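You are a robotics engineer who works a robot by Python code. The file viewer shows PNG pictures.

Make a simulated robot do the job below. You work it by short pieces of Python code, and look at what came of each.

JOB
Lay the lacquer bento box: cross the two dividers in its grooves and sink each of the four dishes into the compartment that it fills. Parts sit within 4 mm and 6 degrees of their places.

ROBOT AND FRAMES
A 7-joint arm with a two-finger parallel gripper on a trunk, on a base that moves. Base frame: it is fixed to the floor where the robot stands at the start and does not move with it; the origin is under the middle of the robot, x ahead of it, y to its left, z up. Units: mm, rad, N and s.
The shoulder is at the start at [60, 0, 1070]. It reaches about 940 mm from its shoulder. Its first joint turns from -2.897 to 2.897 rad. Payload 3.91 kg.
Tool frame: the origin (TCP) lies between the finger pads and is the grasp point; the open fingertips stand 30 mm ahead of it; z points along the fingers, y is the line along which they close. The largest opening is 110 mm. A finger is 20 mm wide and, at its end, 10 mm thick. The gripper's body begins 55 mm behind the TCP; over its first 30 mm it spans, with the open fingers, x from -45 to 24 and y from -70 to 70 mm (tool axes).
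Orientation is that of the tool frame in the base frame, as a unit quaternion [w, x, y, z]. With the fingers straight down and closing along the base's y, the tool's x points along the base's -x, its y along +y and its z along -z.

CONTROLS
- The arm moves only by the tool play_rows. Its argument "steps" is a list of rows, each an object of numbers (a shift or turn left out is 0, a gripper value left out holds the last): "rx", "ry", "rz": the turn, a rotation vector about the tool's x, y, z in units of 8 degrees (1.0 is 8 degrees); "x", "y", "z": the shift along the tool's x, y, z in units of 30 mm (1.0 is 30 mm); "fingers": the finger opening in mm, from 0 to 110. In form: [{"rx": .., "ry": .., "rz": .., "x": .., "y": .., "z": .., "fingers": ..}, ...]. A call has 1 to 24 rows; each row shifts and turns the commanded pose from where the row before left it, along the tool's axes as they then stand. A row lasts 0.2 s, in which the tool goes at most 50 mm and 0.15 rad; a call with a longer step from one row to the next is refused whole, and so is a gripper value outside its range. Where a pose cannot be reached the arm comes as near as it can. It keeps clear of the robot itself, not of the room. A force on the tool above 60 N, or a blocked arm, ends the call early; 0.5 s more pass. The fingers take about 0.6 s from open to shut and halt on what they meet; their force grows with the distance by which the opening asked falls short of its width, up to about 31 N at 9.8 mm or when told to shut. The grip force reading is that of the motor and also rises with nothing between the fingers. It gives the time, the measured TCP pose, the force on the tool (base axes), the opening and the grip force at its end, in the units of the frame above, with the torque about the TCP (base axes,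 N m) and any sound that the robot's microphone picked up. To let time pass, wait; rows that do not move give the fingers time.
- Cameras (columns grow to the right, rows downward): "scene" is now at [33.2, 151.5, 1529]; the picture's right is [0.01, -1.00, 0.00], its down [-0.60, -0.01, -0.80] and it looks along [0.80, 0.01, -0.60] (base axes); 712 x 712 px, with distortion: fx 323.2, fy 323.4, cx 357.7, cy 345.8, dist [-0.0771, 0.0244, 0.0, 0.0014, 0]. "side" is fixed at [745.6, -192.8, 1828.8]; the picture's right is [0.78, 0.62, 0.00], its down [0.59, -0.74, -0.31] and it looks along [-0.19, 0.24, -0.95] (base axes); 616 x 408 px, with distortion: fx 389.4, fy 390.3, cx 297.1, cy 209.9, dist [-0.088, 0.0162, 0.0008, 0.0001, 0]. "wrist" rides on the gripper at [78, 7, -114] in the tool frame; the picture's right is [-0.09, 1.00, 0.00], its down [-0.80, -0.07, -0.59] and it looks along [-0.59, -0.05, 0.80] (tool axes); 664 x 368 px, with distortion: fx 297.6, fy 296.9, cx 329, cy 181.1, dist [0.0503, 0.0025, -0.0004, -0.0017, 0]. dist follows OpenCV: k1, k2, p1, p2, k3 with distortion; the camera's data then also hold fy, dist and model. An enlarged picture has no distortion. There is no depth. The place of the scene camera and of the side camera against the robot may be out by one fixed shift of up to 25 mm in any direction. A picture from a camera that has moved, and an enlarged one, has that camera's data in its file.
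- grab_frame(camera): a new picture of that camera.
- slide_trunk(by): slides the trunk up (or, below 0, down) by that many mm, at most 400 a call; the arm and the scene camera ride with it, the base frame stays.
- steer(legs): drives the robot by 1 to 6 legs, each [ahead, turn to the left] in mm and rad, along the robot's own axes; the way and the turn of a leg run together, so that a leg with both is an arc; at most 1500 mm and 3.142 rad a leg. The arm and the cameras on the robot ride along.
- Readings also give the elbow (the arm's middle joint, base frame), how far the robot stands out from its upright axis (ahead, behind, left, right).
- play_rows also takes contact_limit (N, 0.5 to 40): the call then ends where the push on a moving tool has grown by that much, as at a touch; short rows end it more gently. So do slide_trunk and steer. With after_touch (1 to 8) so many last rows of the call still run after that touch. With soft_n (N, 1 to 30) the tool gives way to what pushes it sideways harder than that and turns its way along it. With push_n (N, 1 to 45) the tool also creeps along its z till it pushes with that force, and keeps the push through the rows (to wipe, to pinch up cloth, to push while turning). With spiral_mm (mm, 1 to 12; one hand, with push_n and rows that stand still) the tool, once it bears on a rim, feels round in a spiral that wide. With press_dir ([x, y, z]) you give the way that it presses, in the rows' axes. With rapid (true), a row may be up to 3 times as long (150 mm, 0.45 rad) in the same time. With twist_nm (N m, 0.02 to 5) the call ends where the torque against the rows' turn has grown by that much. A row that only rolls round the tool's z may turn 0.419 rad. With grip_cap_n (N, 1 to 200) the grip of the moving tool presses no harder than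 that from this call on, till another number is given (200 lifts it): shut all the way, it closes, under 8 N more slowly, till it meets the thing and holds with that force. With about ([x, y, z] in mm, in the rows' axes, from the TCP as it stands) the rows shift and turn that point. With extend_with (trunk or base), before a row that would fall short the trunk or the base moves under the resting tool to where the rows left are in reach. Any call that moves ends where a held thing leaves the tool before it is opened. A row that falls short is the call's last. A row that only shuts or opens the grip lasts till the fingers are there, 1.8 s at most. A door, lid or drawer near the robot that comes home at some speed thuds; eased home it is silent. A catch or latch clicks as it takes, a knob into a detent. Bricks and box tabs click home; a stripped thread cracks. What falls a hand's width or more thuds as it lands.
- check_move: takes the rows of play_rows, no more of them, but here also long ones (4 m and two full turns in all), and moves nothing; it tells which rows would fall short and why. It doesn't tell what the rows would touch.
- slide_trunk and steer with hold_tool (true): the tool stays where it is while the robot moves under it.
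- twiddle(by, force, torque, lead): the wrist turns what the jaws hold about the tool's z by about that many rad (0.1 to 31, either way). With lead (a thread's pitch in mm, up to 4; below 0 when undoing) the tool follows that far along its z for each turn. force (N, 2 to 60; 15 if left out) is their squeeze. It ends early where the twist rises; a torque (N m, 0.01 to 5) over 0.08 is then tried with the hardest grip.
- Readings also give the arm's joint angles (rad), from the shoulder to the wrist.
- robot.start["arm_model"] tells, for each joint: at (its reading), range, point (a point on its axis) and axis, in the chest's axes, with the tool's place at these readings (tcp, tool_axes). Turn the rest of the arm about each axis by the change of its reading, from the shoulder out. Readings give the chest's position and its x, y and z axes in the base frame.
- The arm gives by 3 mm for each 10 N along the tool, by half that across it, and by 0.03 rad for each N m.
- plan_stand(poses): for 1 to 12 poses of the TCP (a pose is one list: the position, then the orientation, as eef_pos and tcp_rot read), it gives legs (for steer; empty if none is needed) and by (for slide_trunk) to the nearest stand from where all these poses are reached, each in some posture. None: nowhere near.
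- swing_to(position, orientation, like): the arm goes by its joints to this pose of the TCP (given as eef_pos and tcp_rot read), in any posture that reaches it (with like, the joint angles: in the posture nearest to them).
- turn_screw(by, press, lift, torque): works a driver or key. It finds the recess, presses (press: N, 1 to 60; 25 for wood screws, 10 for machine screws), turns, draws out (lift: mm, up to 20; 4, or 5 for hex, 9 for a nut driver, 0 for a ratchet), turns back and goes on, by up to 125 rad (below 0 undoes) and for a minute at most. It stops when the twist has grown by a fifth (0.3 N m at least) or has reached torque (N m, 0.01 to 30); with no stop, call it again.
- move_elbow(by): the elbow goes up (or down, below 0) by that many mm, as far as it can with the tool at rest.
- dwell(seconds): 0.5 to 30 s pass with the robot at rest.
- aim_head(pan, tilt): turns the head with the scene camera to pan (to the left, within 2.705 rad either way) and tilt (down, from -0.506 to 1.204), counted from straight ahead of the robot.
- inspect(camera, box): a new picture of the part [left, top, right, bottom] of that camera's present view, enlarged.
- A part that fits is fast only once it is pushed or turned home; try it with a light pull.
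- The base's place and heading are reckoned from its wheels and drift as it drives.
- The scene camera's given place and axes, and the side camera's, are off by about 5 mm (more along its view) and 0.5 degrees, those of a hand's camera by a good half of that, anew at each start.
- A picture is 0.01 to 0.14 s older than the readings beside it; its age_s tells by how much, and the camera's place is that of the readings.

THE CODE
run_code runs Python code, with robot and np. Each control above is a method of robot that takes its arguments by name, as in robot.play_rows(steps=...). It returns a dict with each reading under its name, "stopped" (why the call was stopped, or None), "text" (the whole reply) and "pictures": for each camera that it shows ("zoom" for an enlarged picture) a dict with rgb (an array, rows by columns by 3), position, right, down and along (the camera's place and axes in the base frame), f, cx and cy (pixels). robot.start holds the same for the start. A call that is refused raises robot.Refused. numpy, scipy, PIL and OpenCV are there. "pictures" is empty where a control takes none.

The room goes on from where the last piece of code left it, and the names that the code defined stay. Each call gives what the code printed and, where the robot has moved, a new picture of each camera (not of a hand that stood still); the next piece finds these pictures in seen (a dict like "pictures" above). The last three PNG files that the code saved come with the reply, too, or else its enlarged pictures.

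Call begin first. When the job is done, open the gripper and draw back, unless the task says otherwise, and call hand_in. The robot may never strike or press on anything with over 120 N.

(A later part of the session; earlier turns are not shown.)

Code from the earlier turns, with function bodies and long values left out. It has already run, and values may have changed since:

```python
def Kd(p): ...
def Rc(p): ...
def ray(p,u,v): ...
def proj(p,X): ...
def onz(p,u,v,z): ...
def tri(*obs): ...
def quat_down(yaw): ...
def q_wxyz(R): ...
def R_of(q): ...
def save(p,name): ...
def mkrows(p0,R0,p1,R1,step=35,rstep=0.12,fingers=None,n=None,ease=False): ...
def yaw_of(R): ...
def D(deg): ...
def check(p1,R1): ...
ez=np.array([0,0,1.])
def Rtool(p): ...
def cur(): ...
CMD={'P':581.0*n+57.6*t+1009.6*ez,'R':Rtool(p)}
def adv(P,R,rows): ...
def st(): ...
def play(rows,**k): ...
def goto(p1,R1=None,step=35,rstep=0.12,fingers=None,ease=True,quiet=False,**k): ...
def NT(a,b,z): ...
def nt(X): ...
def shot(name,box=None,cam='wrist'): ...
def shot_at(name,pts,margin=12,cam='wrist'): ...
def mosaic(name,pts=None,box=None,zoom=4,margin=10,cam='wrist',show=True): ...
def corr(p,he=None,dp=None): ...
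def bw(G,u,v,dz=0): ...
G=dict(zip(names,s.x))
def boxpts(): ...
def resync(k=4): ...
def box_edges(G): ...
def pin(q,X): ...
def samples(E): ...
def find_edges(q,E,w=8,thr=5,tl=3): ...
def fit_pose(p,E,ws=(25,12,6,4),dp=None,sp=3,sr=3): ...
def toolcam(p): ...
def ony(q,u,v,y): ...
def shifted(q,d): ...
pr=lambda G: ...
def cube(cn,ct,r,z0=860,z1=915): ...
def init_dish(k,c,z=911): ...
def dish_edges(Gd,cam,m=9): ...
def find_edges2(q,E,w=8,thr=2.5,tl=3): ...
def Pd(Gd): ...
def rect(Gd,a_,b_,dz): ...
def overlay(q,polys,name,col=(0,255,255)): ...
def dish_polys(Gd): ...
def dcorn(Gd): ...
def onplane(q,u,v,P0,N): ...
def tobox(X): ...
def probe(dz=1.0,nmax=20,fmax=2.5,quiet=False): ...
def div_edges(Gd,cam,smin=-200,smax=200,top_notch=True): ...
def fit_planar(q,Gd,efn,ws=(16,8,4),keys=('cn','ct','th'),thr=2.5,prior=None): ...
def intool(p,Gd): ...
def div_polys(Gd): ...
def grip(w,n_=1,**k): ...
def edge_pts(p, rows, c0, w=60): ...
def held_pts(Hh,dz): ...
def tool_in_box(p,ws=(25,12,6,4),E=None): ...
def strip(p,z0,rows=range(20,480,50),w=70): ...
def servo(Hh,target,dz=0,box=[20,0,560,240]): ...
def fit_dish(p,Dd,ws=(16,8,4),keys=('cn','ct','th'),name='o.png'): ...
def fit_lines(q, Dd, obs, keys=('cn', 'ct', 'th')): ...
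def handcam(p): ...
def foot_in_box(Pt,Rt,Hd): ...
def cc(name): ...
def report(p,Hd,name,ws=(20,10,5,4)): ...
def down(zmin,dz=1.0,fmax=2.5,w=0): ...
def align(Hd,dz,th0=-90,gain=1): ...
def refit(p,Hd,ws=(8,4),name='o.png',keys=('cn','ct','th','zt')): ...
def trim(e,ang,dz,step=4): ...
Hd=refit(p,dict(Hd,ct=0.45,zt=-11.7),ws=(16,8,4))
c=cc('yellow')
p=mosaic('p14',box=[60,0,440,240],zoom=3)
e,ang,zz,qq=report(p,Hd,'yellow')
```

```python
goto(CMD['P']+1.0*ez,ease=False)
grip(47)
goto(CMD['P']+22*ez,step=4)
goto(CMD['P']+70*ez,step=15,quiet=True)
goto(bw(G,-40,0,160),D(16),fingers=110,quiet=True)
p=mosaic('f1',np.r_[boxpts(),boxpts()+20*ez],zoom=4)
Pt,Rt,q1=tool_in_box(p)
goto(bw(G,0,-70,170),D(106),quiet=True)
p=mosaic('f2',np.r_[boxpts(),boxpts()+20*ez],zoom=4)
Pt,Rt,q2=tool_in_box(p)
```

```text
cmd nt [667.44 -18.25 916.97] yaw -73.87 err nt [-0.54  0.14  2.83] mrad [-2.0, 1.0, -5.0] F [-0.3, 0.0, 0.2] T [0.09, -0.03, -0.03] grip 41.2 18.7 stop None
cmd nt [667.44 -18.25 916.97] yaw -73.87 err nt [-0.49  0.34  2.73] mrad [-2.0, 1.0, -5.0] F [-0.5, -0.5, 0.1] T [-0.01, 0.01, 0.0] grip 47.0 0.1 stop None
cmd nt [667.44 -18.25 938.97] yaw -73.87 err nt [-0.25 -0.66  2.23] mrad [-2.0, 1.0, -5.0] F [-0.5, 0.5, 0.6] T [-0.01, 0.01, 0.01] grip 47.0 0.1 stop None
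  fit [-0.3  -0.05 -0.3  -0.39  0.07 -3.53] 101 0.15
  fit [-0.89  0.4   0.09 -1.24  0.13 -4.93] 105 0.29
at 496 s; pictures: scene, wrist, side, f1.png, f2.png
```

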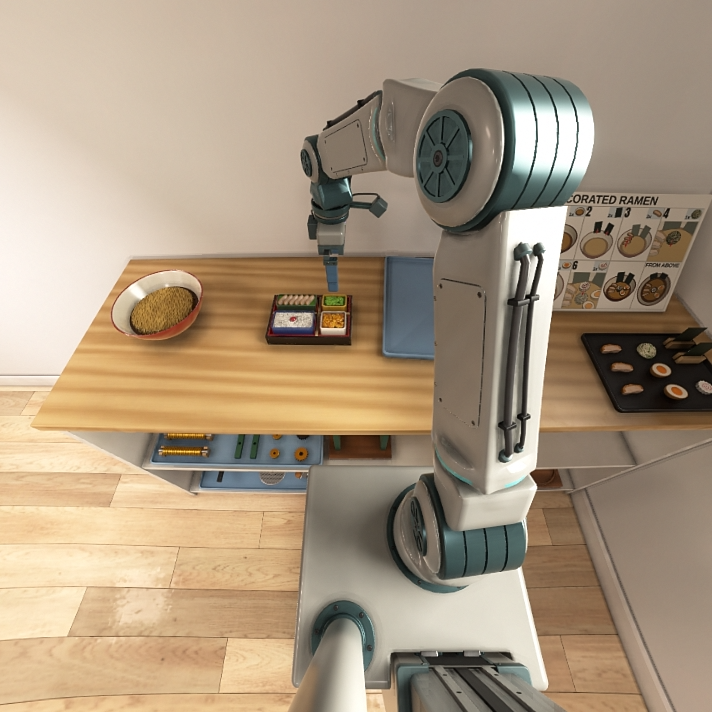

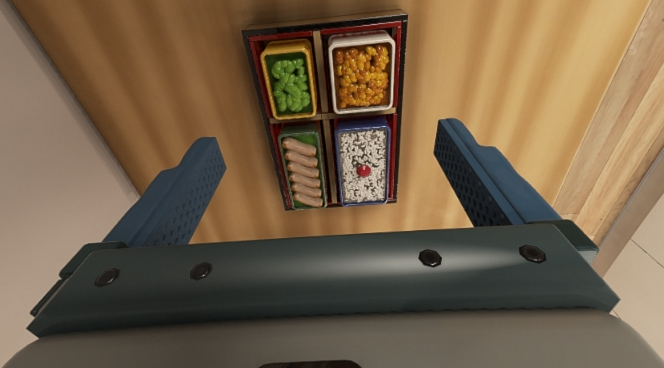

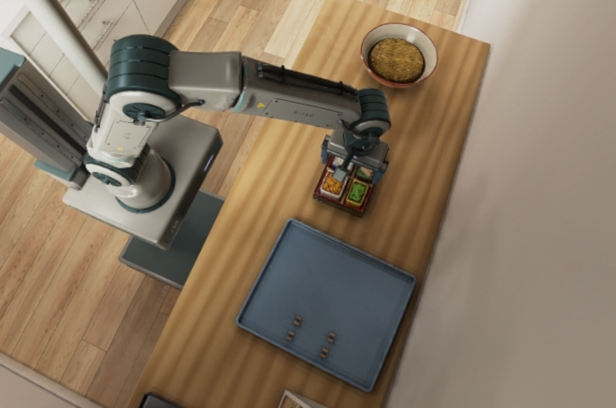

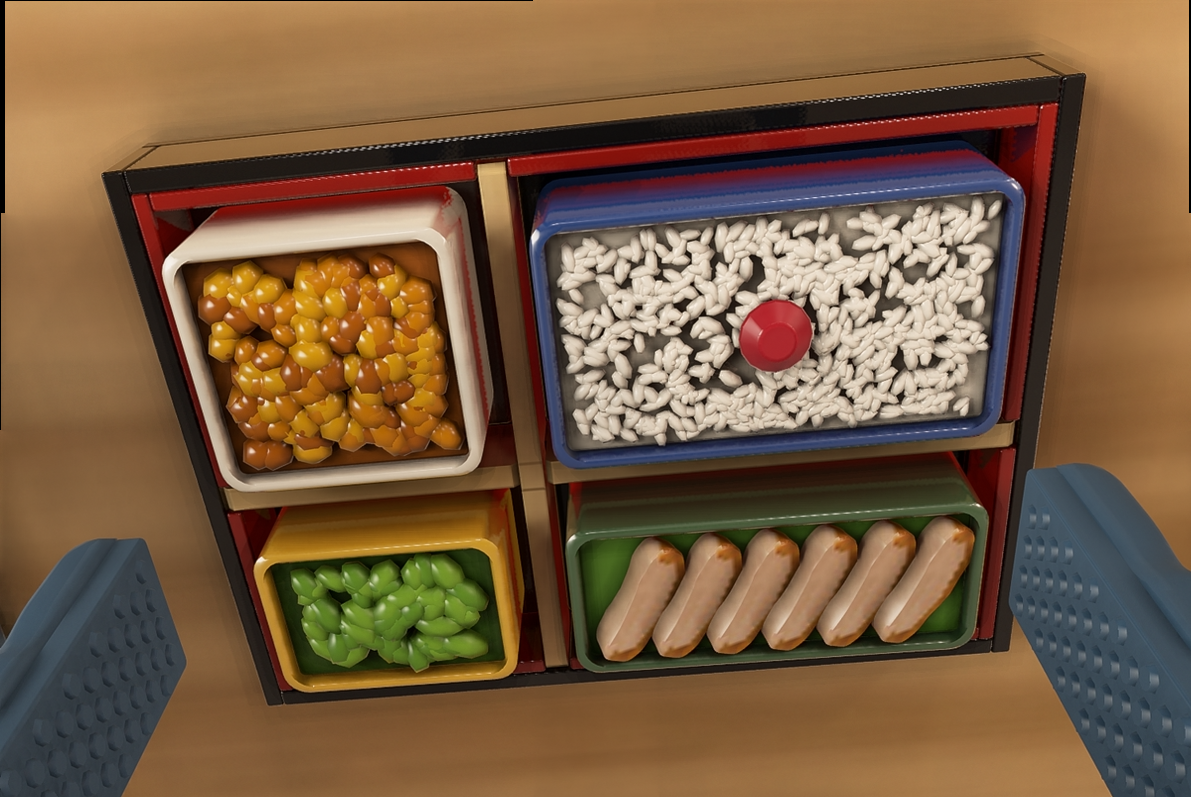

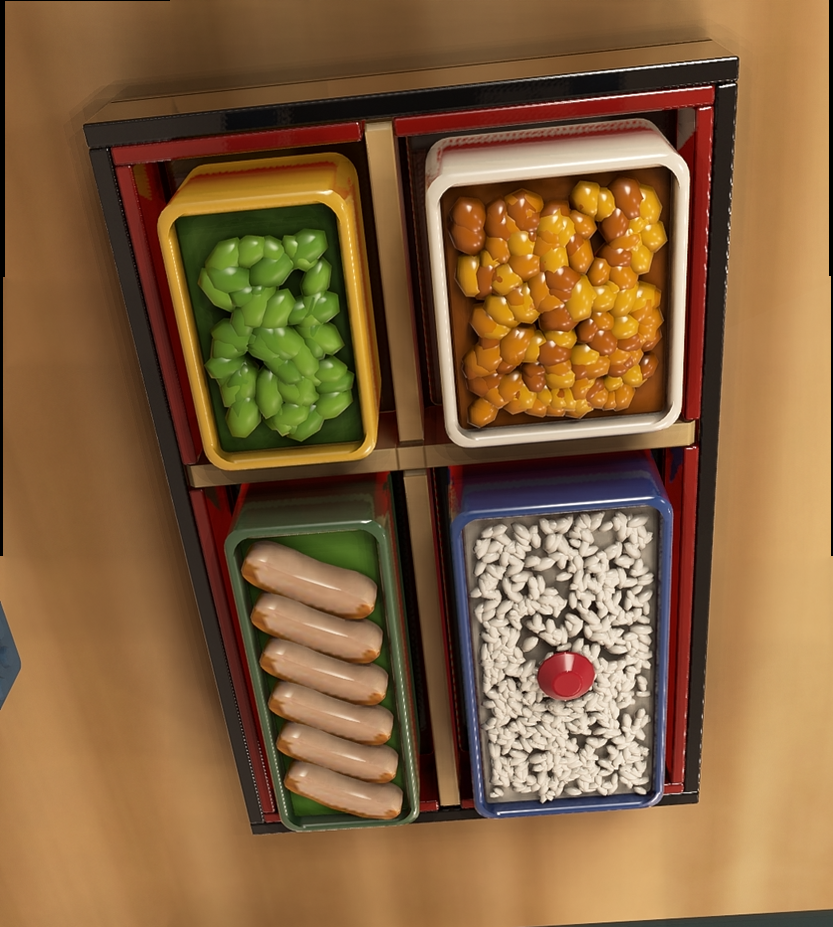

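```python
CH={'white':([(168,258),(441,232),(474,468),(232,487)],[(684,158),(677,421),(453,444),(431,181)],(-28.9,-58.8)),
'rice':([(536,226),(1017,184),(992,430),(561,463)],[(667,498),(659,803),(478,814),(456,514)],(-28.9,38.8)),
'green':([(571,535),(983,505),(970,644),(584,668)],[(384,522),(416,820),(286,827),(230,533)],(35.9,38.8)),
'yellow':([(259,560),(499,542),(513,674),(292,688)],[(344,195),(370,455),(215,466),(163,210)],(35.9,-58.8))}
for k,(a_,b_,c) in CH.items():
    X=tobox(np.array([tri((q1,*u),(q2,*v))[0] for u,v in zip(a_,b_)]));d=X[1]-X[0]+X[2]-X[3]
    print(k,'off',X.mean(0)[:2]-c,'rim heights',X[:,2],'turn %.1f'%np.degrees(np.arctan2(-d[0],d[1])))
for nm,u,v in(('short near',(492,164),(694,433)),('short far',(558,667),(189,476)),('long right',(228,499),(379,122)),('long left',(1013,434),(449,806)),('cross',(532,476),(412,458))):
    print(nm,tobox(tri((q1,*u),(q2,*v))[0]))
goto(NT(560,-60,1090),D(60),quiet=True)
goto(NT(440,-330,1120),D(16),fingers=110)
r=robot.dwell(seconds=2)
mosaic('end1',box=[255,275,365,355],cam='scene',zoom=6)
```

```text
white off [-1.39 -0.79] rim heights [17.26 17.39 19.15 17.3 ] turn 0.2
rice off [ 0.04 -0.92] rim heights [16.51 18.89 16.82 17.01] turn -0.4
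green off [-0.66 -0.84] rim heights [17.76 17.86 16.62 17.78] turn -1.0
yellow off [-1.42  0.21] rim heights [17.82 16.38 18.38 18.13] turn -1.0
short near [-64.59 -19.7   -0.27]
short far [ 65.03 -19.94  -0.2 ]
long right [  6.77 -97.66  -0.71]
long left [ 7.16 97.68 -0.07]
cross [  7.09 -19.98   0.76]
cmd nt [ 440. -330. 1120.] yaw 16.00 err nt [-3.97 -0.33  3.3 ] mrad [5.0, 7.0, -5.0] F [-0.3, 0.0, -0.4] T [0.02, 0.0, -0.01] grip 109.9 0.0 stop None
at 503 s; pictures: scene, wrist, side, end1.png
```

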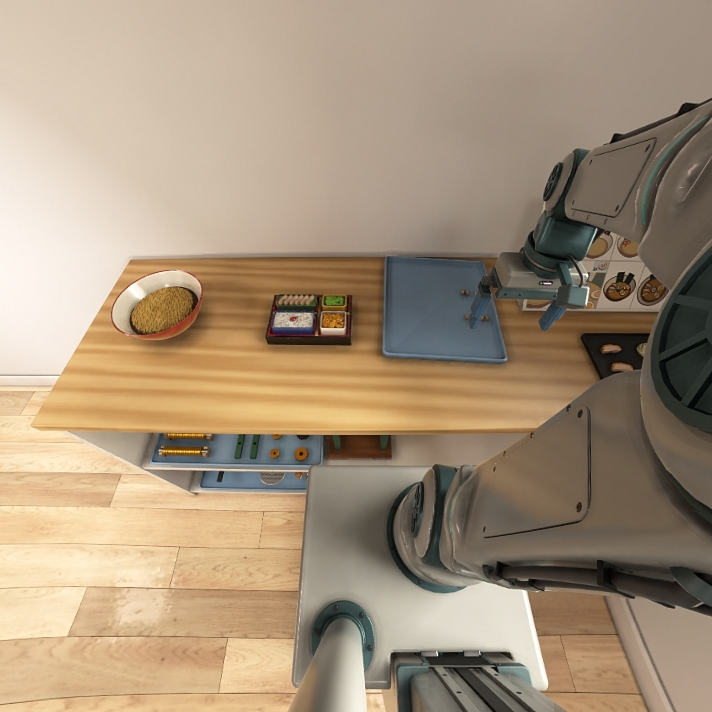

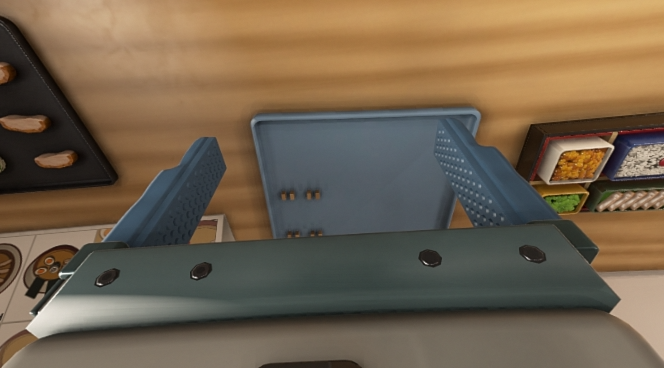

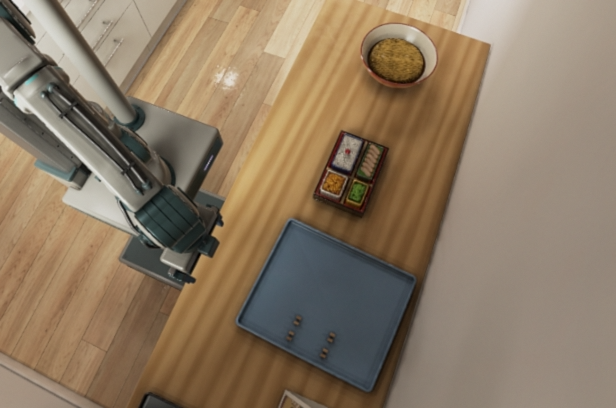

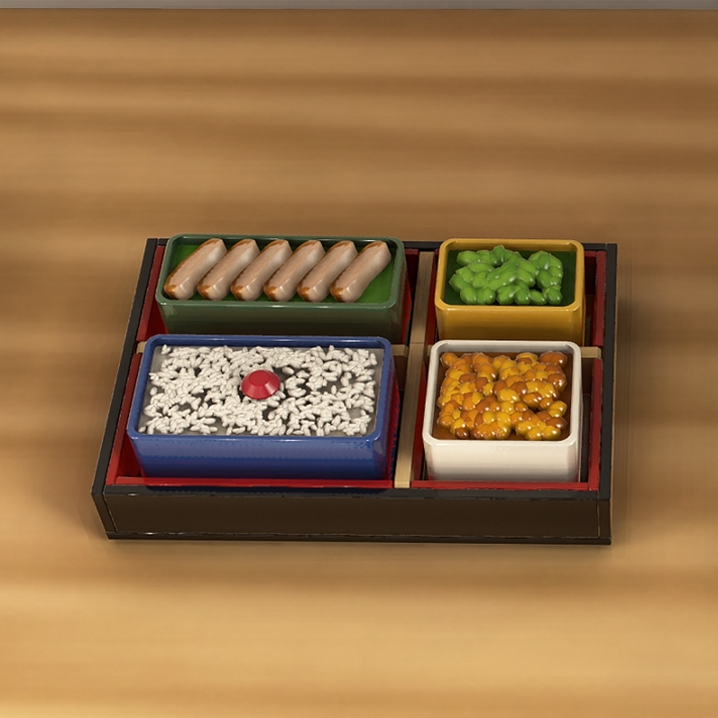

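Request:
hand_in()

```text
Handed in.
```

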